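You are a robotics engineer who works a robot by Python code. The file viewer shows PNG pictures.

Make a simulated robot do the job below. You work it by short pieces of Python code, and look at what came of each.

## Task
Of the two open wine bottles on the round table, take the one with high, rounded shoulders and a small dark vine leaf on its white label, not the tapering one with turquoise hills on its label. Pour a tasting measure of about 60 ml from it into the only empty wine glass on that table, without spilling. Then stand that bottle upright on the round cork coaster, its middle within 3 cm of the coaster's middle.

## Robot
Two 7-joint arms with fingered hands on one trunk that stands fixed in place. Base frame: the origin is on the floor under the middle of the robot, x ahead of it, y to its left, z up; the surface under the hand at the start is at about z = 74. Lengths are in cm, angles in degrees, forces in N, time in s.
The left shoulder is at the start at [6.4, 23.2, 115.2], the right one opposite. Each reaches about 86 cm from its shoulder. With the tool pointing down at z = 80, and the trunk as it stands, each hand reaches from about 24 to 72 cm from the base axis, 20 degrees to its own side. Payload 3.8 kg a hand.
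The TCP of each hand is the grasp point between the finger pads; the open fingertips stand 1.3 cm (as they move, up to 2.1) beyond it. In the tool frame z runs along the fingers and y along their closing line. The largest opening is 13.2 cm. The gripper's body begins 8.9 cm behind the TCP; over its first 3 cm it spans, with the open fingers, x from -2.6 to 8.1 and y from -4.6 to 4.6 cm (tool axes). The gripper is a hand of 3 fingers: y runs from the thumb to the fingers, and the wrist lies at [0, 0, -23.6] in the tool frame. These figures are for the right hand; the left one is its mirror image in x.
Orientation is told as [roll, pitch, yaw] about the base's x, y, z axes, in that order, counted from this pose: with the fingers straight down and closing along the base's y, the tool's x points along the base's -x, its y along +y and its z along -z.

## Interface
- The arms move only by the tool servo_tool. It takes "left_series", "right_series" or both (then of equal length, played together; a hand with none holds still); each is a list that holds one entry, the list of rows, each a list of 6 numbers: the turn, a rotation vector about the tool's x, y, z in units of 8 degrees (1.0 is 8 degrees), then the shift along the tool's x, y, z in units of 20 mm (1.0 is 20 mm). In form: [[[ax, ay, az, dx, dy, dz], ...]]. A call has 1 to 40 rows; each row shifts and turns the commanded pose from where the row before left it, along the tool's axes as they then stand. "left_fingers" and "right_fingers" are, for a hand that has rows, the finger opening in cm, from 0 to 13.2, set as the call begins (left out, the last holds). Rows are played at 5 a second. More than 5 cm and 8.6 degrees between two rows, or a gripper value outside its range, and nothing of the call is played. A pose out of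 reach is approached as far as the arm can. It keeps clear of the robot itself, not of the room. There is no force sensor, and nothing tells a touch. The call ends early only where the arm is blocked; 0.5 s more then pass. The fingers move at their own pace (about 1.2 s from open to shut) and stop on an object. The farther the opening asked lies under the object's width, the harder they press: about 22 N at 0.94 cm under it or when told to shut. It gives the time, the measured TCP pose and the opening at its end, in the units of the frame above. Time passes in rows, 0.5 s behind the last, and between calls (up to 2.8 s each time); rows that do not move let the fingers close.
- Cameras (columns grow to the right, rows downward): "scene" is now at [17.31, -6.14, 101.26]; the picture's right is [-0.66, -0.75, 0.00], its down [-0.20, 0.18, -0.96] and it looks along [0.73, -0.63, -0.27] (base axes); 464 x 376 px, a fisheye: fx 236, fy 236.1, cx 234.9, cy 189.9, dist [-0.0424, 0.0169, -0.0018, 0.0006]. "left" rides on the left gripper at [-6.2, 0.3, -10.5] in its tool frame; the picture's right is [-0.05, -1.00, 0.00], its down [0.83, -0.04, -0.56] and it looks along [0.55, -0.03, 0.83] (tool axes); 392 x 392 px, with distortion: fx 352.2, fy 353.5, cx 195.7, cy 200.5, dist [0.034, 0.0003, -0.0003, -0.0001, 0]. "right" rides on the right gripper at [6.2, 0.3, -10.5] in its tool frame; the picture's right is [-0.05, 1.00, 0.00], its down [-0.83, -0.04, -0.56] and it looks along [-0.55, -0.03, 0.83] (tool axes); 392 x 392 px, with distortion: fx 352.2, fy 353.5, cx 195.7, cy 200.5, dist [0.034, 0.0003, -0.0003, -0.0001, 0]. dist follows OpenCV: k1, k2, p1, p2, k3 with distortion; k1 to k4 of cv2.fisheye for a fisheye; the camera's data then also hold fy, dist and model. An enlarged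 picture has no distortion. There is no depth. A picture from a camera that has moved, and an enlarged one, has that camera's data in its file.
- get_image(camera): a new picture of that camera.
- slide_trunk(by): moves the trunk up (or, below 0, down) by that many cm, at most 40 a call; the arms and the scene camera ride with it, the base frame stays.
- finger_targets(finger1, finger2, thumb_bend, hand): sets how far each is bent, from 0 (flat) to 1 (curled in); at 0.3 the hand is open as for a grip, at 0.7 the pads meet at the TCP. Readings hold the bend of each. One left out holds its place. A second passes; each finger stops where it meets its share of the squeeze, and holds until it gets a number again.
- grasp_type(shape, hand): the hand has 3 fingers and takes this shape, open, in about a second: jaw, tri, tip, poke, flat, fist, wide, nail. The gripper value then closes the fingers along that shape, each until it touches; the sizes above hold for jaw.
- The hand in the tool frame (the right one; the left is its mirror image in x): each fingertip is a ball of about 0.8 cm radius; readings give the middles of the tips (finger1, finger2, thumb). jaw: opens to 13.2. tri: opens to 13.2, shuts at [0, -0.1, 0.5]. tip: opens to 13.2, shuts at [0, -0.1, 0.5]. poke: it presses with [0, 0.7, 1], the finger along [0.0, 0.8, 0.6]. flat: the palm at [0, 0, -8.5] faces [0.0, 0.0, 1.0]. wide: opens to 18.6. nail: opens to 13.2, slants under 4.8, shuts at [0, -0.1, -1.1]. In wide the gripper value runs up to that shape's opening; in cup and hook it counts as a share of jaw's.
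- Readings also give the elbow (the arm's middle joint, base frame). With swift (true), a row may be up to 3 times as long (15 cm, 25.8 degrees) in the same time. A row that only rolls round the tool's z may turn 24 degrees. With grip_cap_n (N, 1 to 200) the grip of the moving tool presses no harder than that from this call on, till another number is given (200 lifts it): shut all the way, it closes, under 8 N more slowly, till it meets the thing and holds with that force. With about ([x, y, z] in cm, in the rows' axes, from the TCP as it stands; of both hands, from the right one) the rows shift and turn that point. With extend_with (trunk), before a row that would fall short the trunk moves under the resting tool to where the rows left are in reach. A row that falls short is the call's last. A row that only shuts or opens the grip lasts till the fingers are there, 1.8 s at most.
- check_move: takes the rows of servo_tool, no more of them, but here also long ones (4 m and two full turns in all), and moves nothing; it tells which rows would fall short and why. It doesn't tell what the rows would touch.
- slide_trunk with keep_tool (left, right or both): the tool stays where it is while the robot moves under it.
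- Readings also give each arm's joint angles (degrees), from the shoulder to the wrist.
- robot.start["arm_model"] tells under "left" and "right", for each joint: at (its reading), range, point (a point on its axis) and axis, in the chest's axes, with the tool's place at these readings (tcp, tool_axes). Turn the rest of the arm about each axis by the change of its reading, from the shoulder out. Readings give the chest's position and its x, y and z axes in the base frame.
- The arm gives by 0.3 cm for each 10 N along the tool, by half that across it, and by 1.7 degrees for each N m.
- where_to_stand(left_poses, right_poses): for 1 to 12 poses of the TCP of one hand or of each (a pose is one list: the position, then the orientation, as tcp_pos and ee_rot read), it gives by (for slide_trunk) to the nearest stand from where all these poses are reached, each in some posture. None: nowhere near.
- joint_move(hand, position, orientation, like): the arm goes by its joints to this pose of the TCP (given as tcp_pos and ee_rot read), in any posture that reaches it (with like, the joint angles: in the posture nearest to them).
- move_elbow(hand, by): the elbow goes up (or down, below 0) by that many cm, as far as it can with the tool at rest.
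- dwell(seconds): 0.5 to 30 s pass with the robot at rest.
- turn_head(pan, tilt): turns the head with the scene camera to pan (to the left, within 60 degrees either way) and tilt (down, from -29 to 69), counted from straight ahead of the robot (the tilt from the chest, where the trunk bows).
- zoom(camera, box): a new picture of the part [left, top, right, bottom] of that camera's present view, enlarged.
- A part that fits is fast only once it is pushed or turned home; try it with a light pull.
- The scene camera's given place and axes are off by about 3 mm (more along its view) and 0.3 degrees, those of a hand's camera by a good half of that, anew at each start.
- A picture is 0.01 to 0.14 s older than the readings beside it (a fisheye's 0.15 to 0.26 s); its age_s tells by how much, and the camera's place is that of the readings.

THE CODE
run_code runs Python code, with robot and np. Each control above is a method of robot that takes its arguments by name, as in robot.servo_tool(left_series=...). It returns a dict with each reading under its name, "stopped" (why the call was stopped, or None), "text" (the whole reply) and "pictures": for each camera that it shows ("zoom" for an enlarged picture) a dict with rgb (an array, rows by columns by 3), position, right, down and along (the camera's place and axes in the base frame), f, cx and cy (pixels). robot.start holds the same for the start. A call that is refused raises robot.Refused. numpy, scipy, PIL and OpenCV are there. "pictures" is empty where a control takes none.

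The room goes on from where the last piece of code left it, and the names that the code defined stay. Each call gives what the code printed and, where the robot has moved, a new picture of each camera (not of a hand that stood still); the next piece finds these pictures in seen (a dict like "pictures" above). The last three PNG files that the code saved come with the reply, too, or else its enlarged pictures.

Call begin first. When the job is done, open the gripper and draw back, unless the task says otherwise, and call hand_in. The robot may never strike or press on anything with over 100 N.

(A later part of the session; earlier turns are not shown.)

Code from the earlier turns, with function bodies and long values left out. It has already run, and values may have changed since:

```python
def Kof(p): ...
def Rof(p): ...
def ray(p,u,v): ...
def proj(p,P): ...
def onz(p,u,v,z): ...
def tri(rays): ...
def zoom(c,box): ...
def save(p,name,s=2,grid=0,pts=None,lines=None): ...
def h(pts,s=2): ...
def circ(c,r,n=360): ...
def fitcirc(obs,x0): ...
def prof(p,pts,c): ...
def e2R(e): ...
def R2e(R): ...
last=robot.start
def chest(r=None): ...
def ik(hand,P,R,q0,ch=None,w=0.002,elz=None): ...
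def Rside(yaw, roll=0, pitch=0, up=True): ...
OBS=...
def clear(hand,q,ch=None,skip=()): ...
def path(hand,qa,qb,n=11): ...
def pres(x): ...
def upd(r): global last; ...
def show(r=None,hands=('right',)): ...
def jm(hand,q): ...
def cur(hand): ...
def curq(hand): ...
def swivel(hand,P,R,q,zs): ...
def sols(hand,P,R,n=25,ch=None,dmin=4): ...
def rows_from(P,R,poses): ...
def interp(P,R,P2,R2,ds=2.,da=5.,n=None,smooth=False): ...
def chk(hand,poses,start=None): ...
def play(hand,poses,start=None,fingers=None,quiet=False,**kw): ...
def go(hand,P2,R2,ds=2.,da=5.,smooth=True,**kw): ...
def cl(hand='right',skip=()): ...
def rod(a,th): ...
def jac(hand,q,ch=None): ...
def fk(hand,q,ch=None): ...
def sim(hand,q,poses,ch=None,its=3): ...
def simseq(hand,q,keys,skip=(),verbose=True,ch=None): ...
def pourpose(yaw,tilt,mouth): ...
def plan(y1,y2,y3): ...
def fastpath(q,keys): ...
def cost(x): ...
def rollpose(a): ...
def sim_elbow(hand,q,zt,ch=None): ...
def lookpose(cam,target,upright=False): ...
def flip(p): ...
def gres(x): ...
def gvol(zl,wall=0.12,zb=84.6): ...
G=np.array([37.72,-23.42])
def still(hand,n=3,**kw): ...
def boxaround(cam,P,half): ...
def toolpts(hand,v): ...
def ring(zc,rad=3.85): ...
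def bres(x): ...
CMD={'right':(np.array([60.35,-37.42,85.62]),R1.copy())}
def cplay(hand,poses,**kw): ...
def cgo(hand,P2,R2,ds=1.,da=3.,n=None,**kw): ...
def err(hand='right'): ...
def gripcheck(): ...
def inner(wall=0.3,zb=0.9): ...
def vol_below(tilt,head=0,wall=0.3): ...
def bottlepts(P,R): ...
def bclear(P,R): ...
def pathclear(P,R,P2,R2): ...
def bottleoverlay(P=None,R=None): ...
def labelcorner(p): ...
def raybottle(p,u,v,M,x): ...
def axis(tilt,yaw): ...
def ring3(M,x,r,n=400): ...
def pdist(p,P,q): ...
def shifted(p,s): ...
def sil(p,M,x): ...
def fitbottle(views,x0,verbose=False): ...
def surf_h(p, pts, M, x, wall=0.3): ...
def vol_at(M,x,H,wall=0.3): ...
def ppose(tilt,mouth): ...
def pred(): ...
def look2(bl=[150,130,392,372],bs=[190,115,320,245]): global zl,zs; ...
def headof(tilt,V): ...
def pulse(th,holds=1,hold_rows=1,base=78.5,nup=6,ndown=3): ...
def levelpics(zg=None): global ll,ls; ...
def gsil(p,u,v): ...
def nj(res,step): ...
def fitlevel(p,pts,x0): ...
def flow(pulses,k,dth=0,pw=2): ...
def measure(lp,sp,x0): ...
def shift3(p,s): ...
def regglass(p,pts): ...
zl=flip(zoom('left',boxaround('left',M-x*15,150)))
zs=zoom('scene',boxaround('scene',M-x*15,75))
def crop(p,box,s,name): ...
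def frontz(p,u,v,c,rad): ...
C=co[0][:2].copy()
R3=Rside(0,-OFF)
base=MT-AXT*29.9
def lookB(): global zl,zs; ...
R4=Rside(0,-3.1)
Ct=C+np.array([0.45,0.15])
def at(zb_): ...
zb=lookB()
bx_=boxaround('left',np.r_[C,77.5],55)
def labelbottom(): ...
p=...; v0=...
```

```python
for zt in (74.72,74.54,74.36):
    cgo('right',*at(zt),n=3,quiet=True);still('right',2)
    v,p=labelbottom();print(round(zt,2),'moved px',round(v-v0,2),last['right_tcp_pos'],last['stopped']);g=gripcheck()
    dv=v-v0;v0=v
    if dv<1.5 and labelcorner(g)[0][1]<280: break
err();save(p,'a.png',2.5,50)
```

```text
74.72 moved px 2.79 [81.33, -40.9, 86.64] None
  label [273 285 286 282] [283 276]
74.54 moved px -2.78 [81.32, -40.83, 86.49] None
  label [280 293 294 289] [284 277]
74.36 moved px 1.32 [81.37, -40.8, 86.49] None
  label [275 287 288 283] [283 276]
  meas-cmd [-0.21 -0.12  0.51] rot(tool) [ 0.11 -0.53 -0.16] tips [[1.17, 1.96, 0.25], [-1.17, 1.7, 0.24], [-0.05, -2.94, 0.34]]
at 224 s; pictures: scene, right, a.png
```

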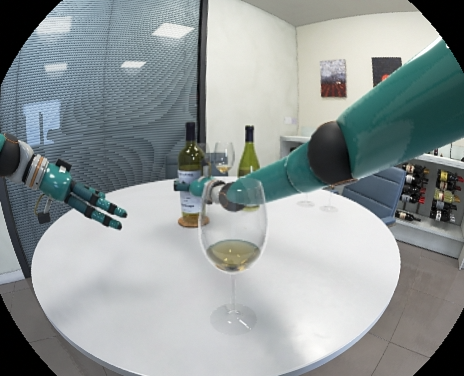

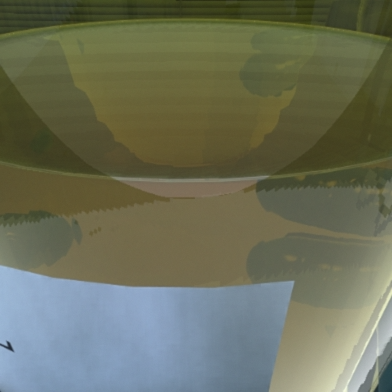

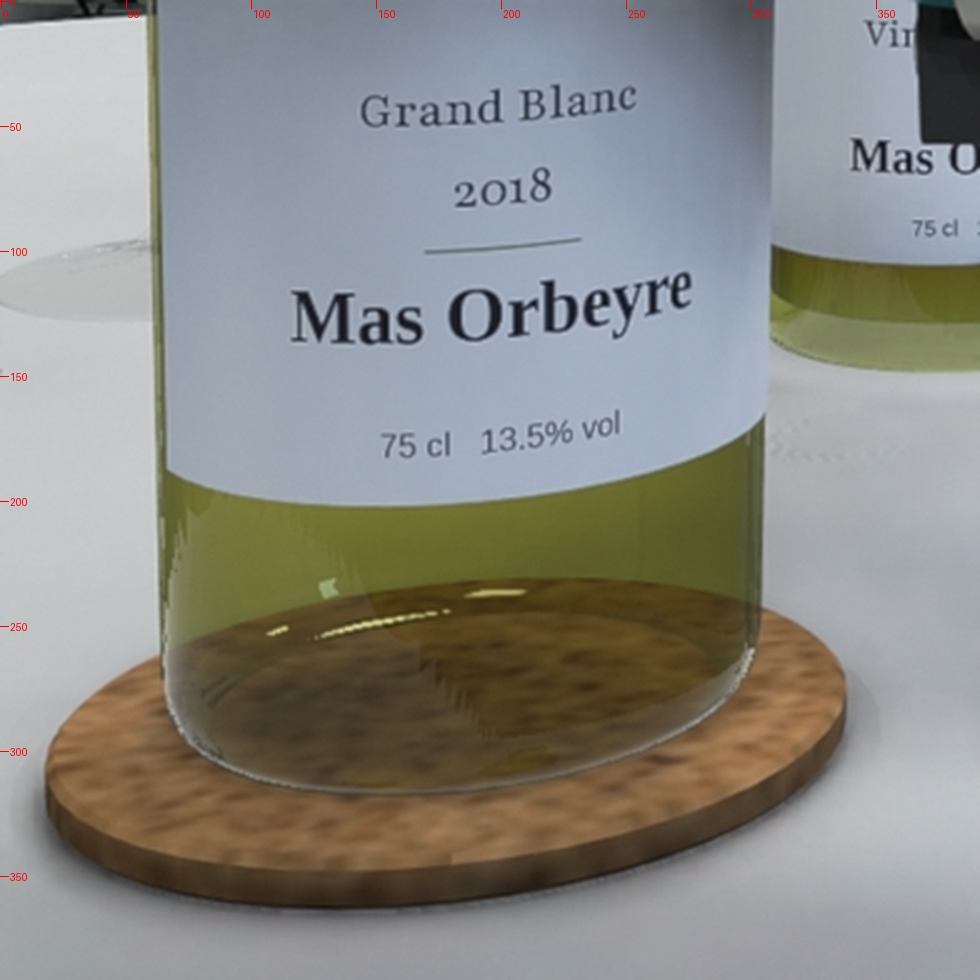

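```python
cgo('right',*at(74.72),n=4);err()
still('right',5,right_fingers=0,grip_cap_n=5);print(last['right_gripper_width'])
for w in (5.0,6.5,9,13.2):
    still('right',5,right_fingers=w);print(w,last['right_gripper_width'],last['right_fingertips'])
upd(robot.dwell(seconds=1));err()
zb=lookB()
```

```text
t 225.1 stopped None
  right [81.54, -40.7, 86.45] [79.5, 86.8, -100.5] w 3.93 q [68.3, 42.6, -62.0, 30.9, 82.4, 25.0, 86.4] el [31.26, -37.45, 99.87]
  chest [1.6, 0.11, 114.38]
  meas-cmd [-0.04 -0.02  0.11] rot(tool) [ 0.02 -0.58 -0.05] tips [[1.17, 1.96, 0.25], [-1.17, 1.7, 0.24], [-0.05, -2.94, 0.34]]
4.22
5.0 4.92 [[1.16, 2.97, 0.49], [-1.17, 2.58, 0.31], [-0.01, -3.62, 0.36]]
6.5 6.52 [[1.24, 4.09, 0.45], [-1.3, 3.94, 0.49], [0.0, -4.24, 0.43]]
9 8.9 [[1.22, 5.36, 0.45], [-1.14, 5.36, 0.51], [0.04, -5.41, 0.35]]
13.2 13.18 [[1.16, 7.39, 0.56], [-1.22, 7.48, 0.5], [-0.05, -7.54, 0.44]]
  meas-cmd [-0.05 -0.02  0.16] rot(tool) [-0.3  -0.05 -0.4 ] tips [[1.16, 7.39, 0.56], [-1.22, 7.48, 0.5], [-0.01, -7.49, 0.45]]
at 235 s; pictures: scene, right, a.png, b.png, c.png
```

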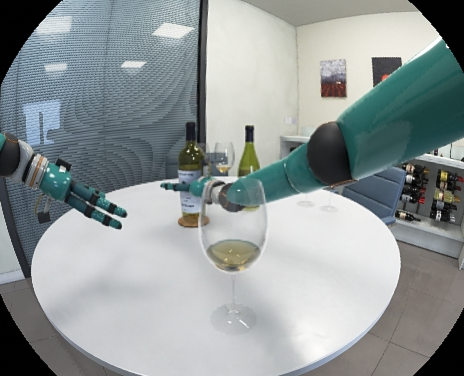

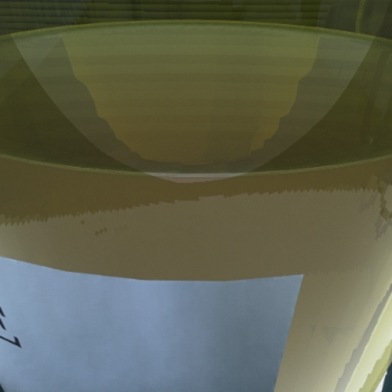

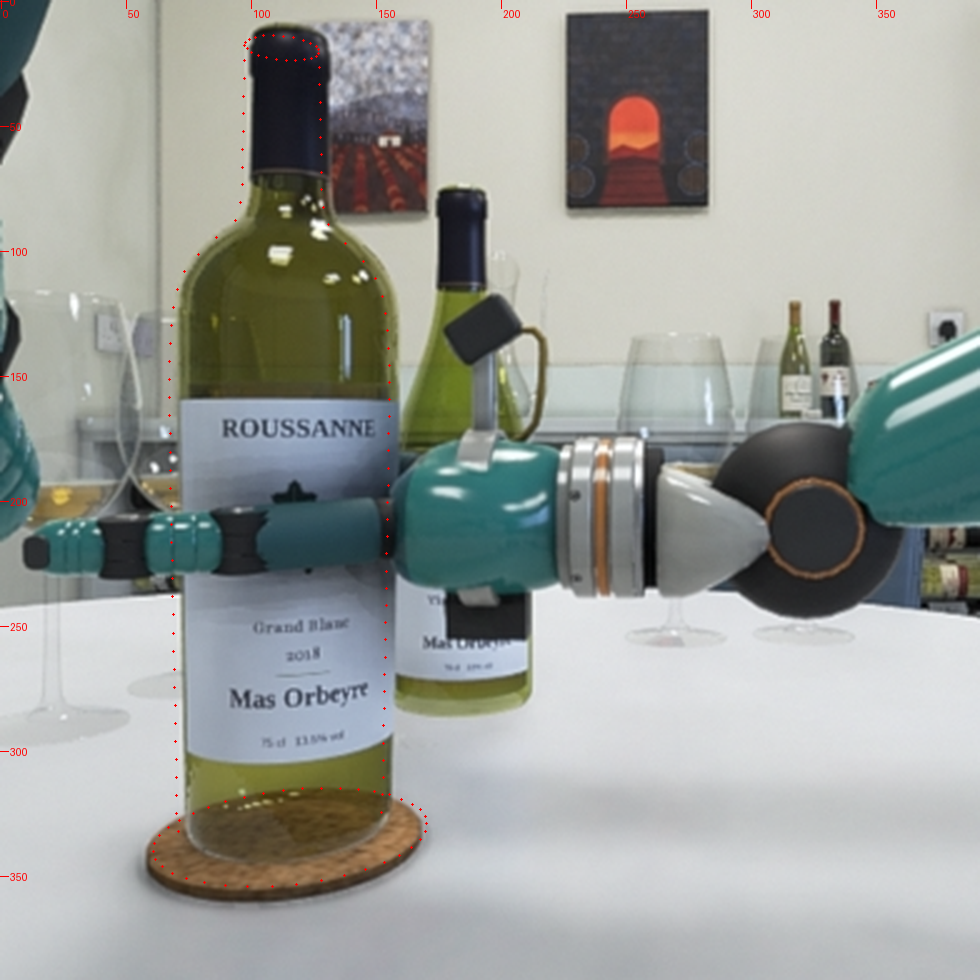

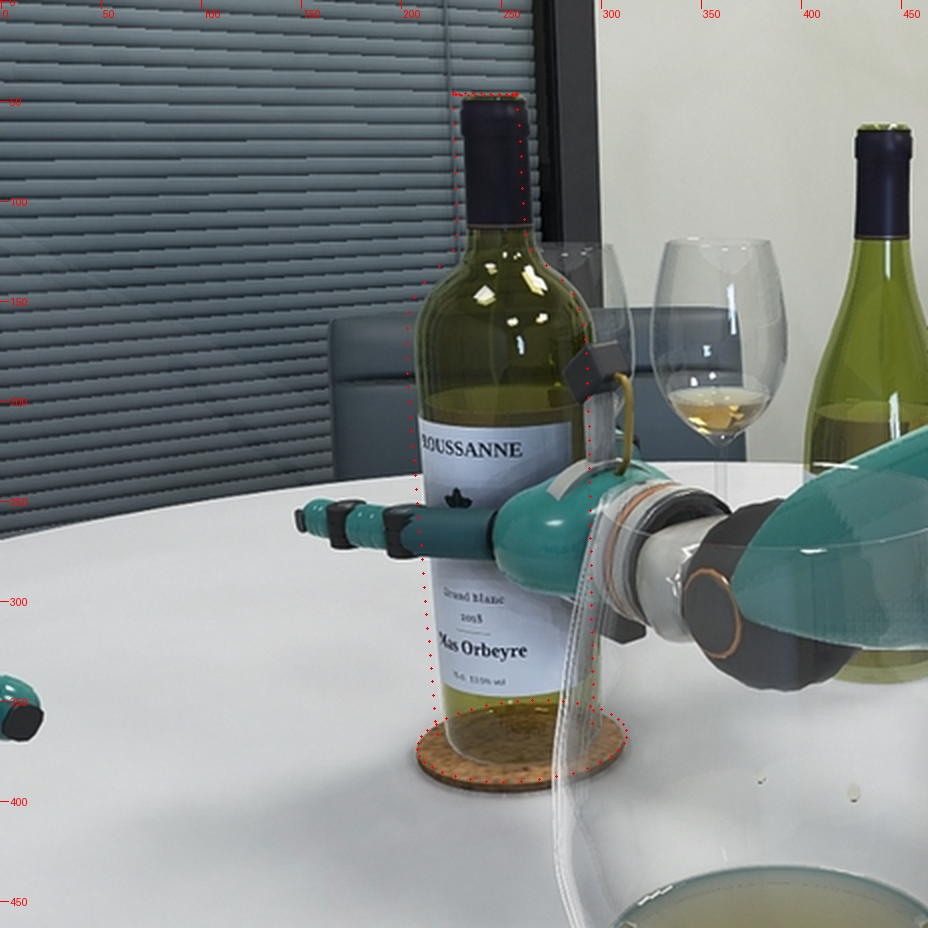

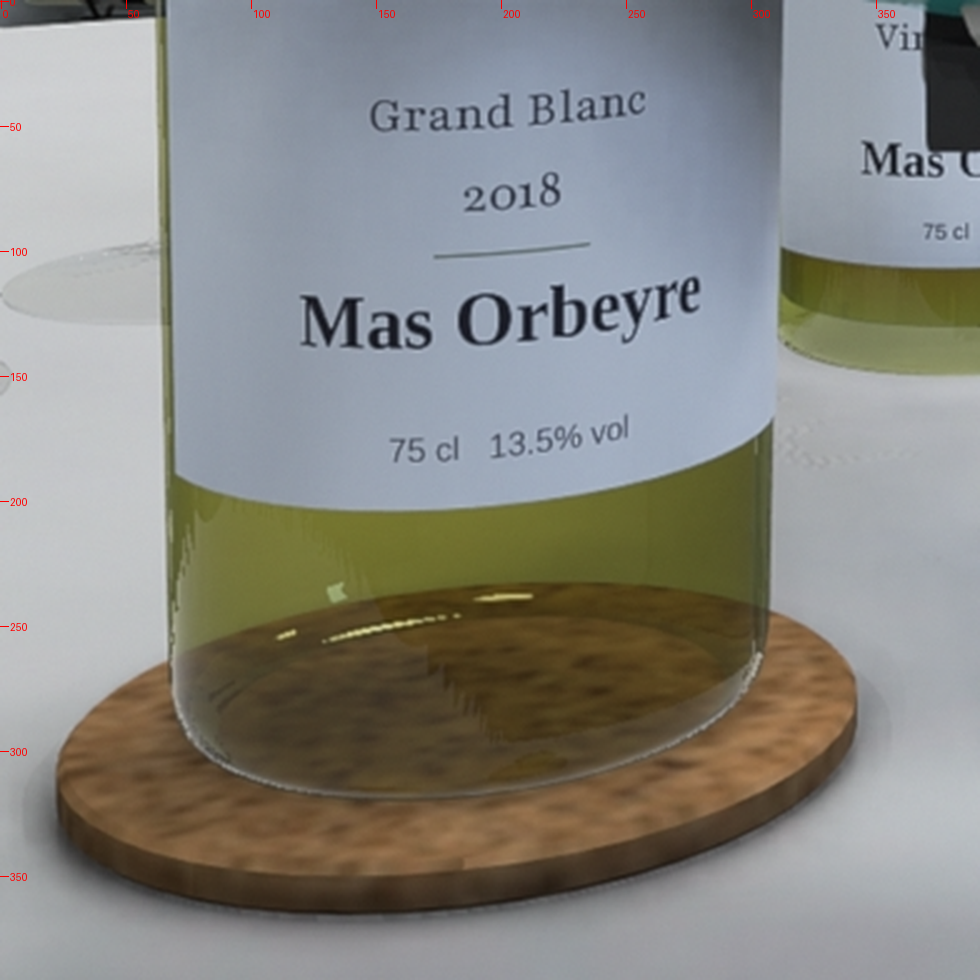

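```python
OBS['bottle']=(C,4,104.6);OBS['glass']=(G,4.4,96.8)
P,R=CMD['right']
keys=[('back',(P-R[:,2]*15+[0,0,0.5],R)),('away',(np.array([54,-48,96.]),Rside(5,pitch=10)))]
simseq('right',curq('right'),keys)
r=cgo('right',*keys[0][1],n=24);print(cl())
if min(cl(skip=('bottle',)).values())>4: r=cgo('right',*keys[1][1],n=18);print(cl())
```

```text
back     [ 38.  63. -43.  85. 117.  33.  40.] el [ 17. -50.  99.] lim 39.0 q6min 24.0 {'glass': 6.4, 'bottle': -3.7, 'b2': 7.8, 'table': 6.6}
away     [ 10. 105. -31. 112. 120.  34.  67.] el [  9. -56. 120.] lim 32.0 q6min 32.0 {'glass': 8.1, 'bottle': 6.5, 'b2': 9.4, 'table': 8.0}
t 239.5 stopped None
  right [66.52, -40.72, 86.93] [89.7, 86.5, -90.5] w 13.15 q [38.5, 63.9, -44.4, 86.4, 118.5, 34.5, 38.6] el [17.35, -50.39, 99.43]
  chest [1.59, 0.12, 114.38]
{'glass': 7.3, 'bottle': 5.8, 'b2': 9.7, 'g3': 30.8, 'g4': 28.9, 'table': 7.0}
t 243.3 stopped None
  right [53.76, -48.0, 95.95] [2.5, 80.2, -172.7] w 13.15 q [13.6, 105.0, -35.2, 112.4, 120.7, 35.6, 66.3] el [8.98, -55.68, 119.84]
  chest [1.47, -0.08, 114.4]
{'glass': 14.0, 'bottle': 17.0, 'b2': 14.1, 'g3': 22.3, 'g4': 22.6, 'table': 18.0}
at 243 s; pictures: scene, right
```

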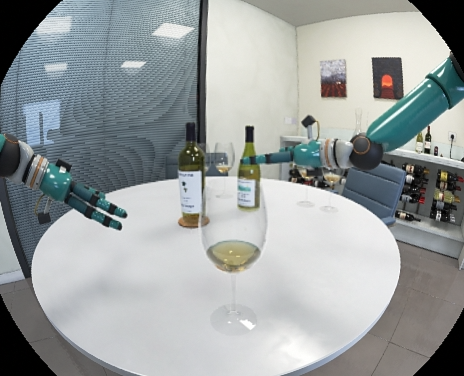

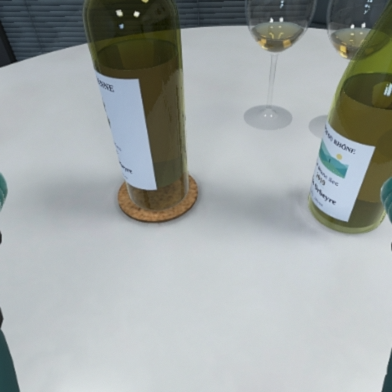

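```python
P,R=cur('left')
k=(P+[-6,10,10],R);simseq('left',curq('left'),[('up',k)])
r=go('left',*k,2,4);print(cl('left'))
upd(robot.dwell(seconds=2))
za=zoom('right',[98,140,218,260]);save(za,'a.png',2,50)
zt_=zoom('scene',[135,160,335,360]);save(zt_,'b.png',2,50,pts=np.vstack([circ([*G,74.2],3.82,30),circ([*G,87.3],3.6,30)]))
zu=zoom('scene',[160,110,350,240]);save(zu,'c.png',2,50)
```

```text
up       [103.  55. -87.  84. -33.  39.  23.] el [ 35.  38. 118.] lim 50.0 q6min 38.0 {}
t 245.9 stopped None
  left [56.94, -2.29, 99.19] [-4.4, 55.9, 89.2] w 13.19 q [102.8, 54.5, -86.4, 84.5, -33.9, 38.3, 24.0] el [34.98, 37.98, 118.16]
  chest [1.46, -0.08, 114.4]
{'glass': 17.3, 'bottle': 34.3, 'b2': 54.1, 'g3': 74.8, 'g4': 74.3, 'table': 22.3}
at 248 s; pictures: scene, left, a.png, b.png, c.png
```

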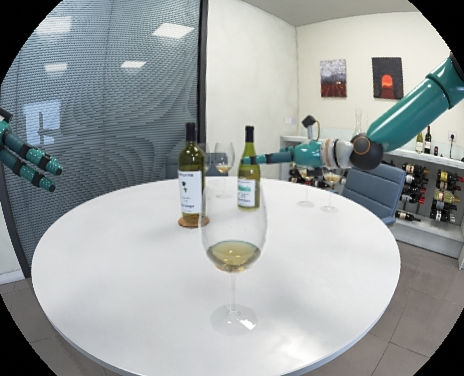

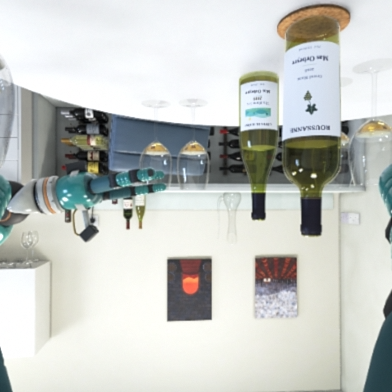

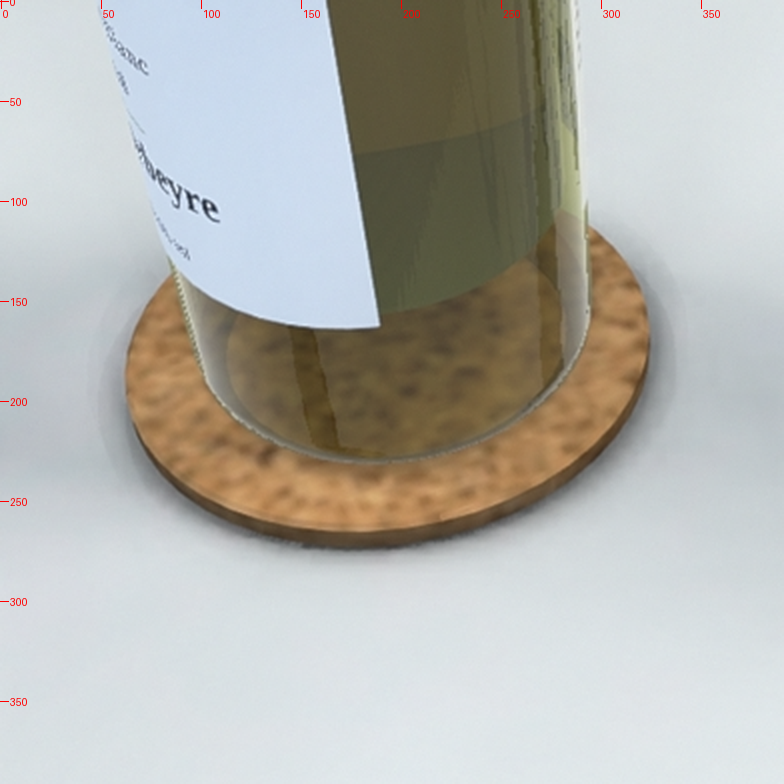

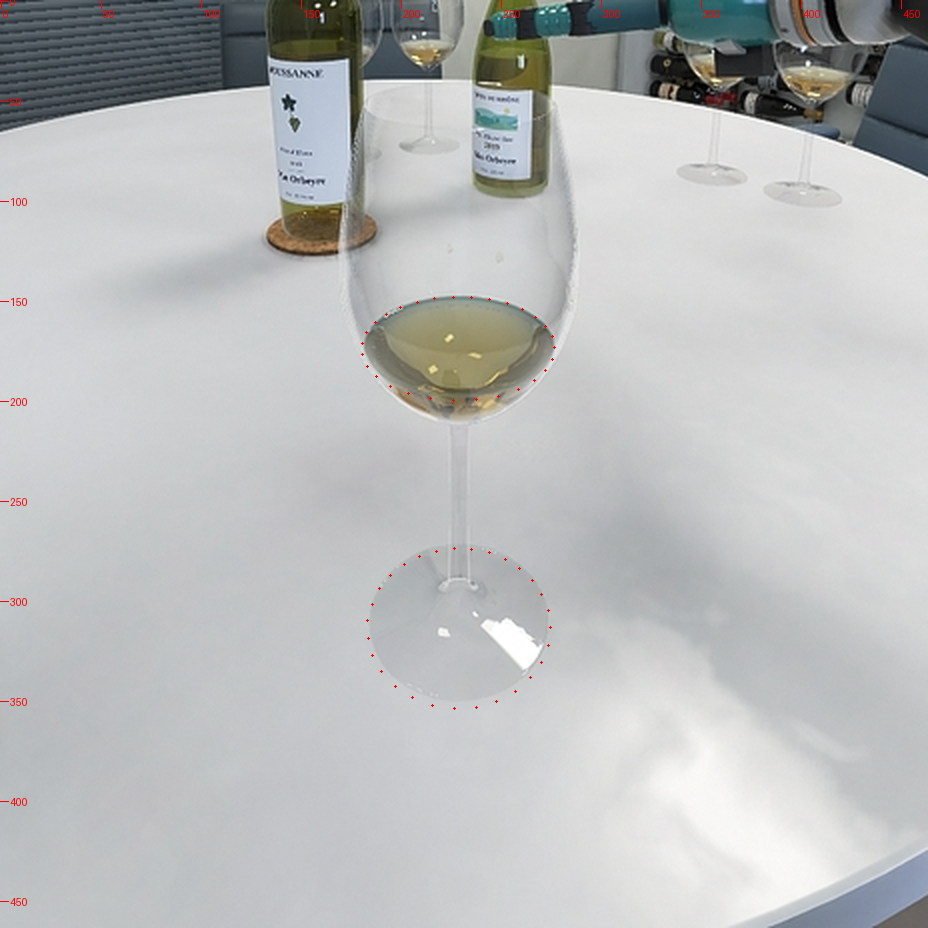

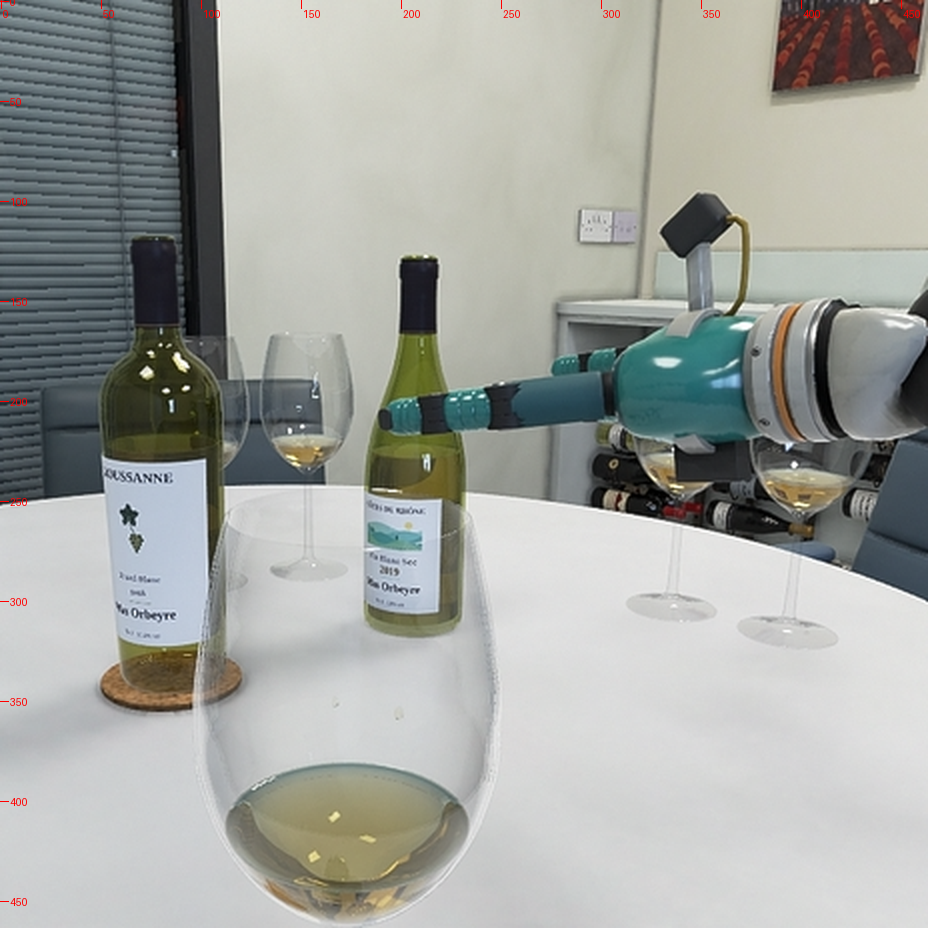

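Request:
hand_in()

```text
Handed in.
```

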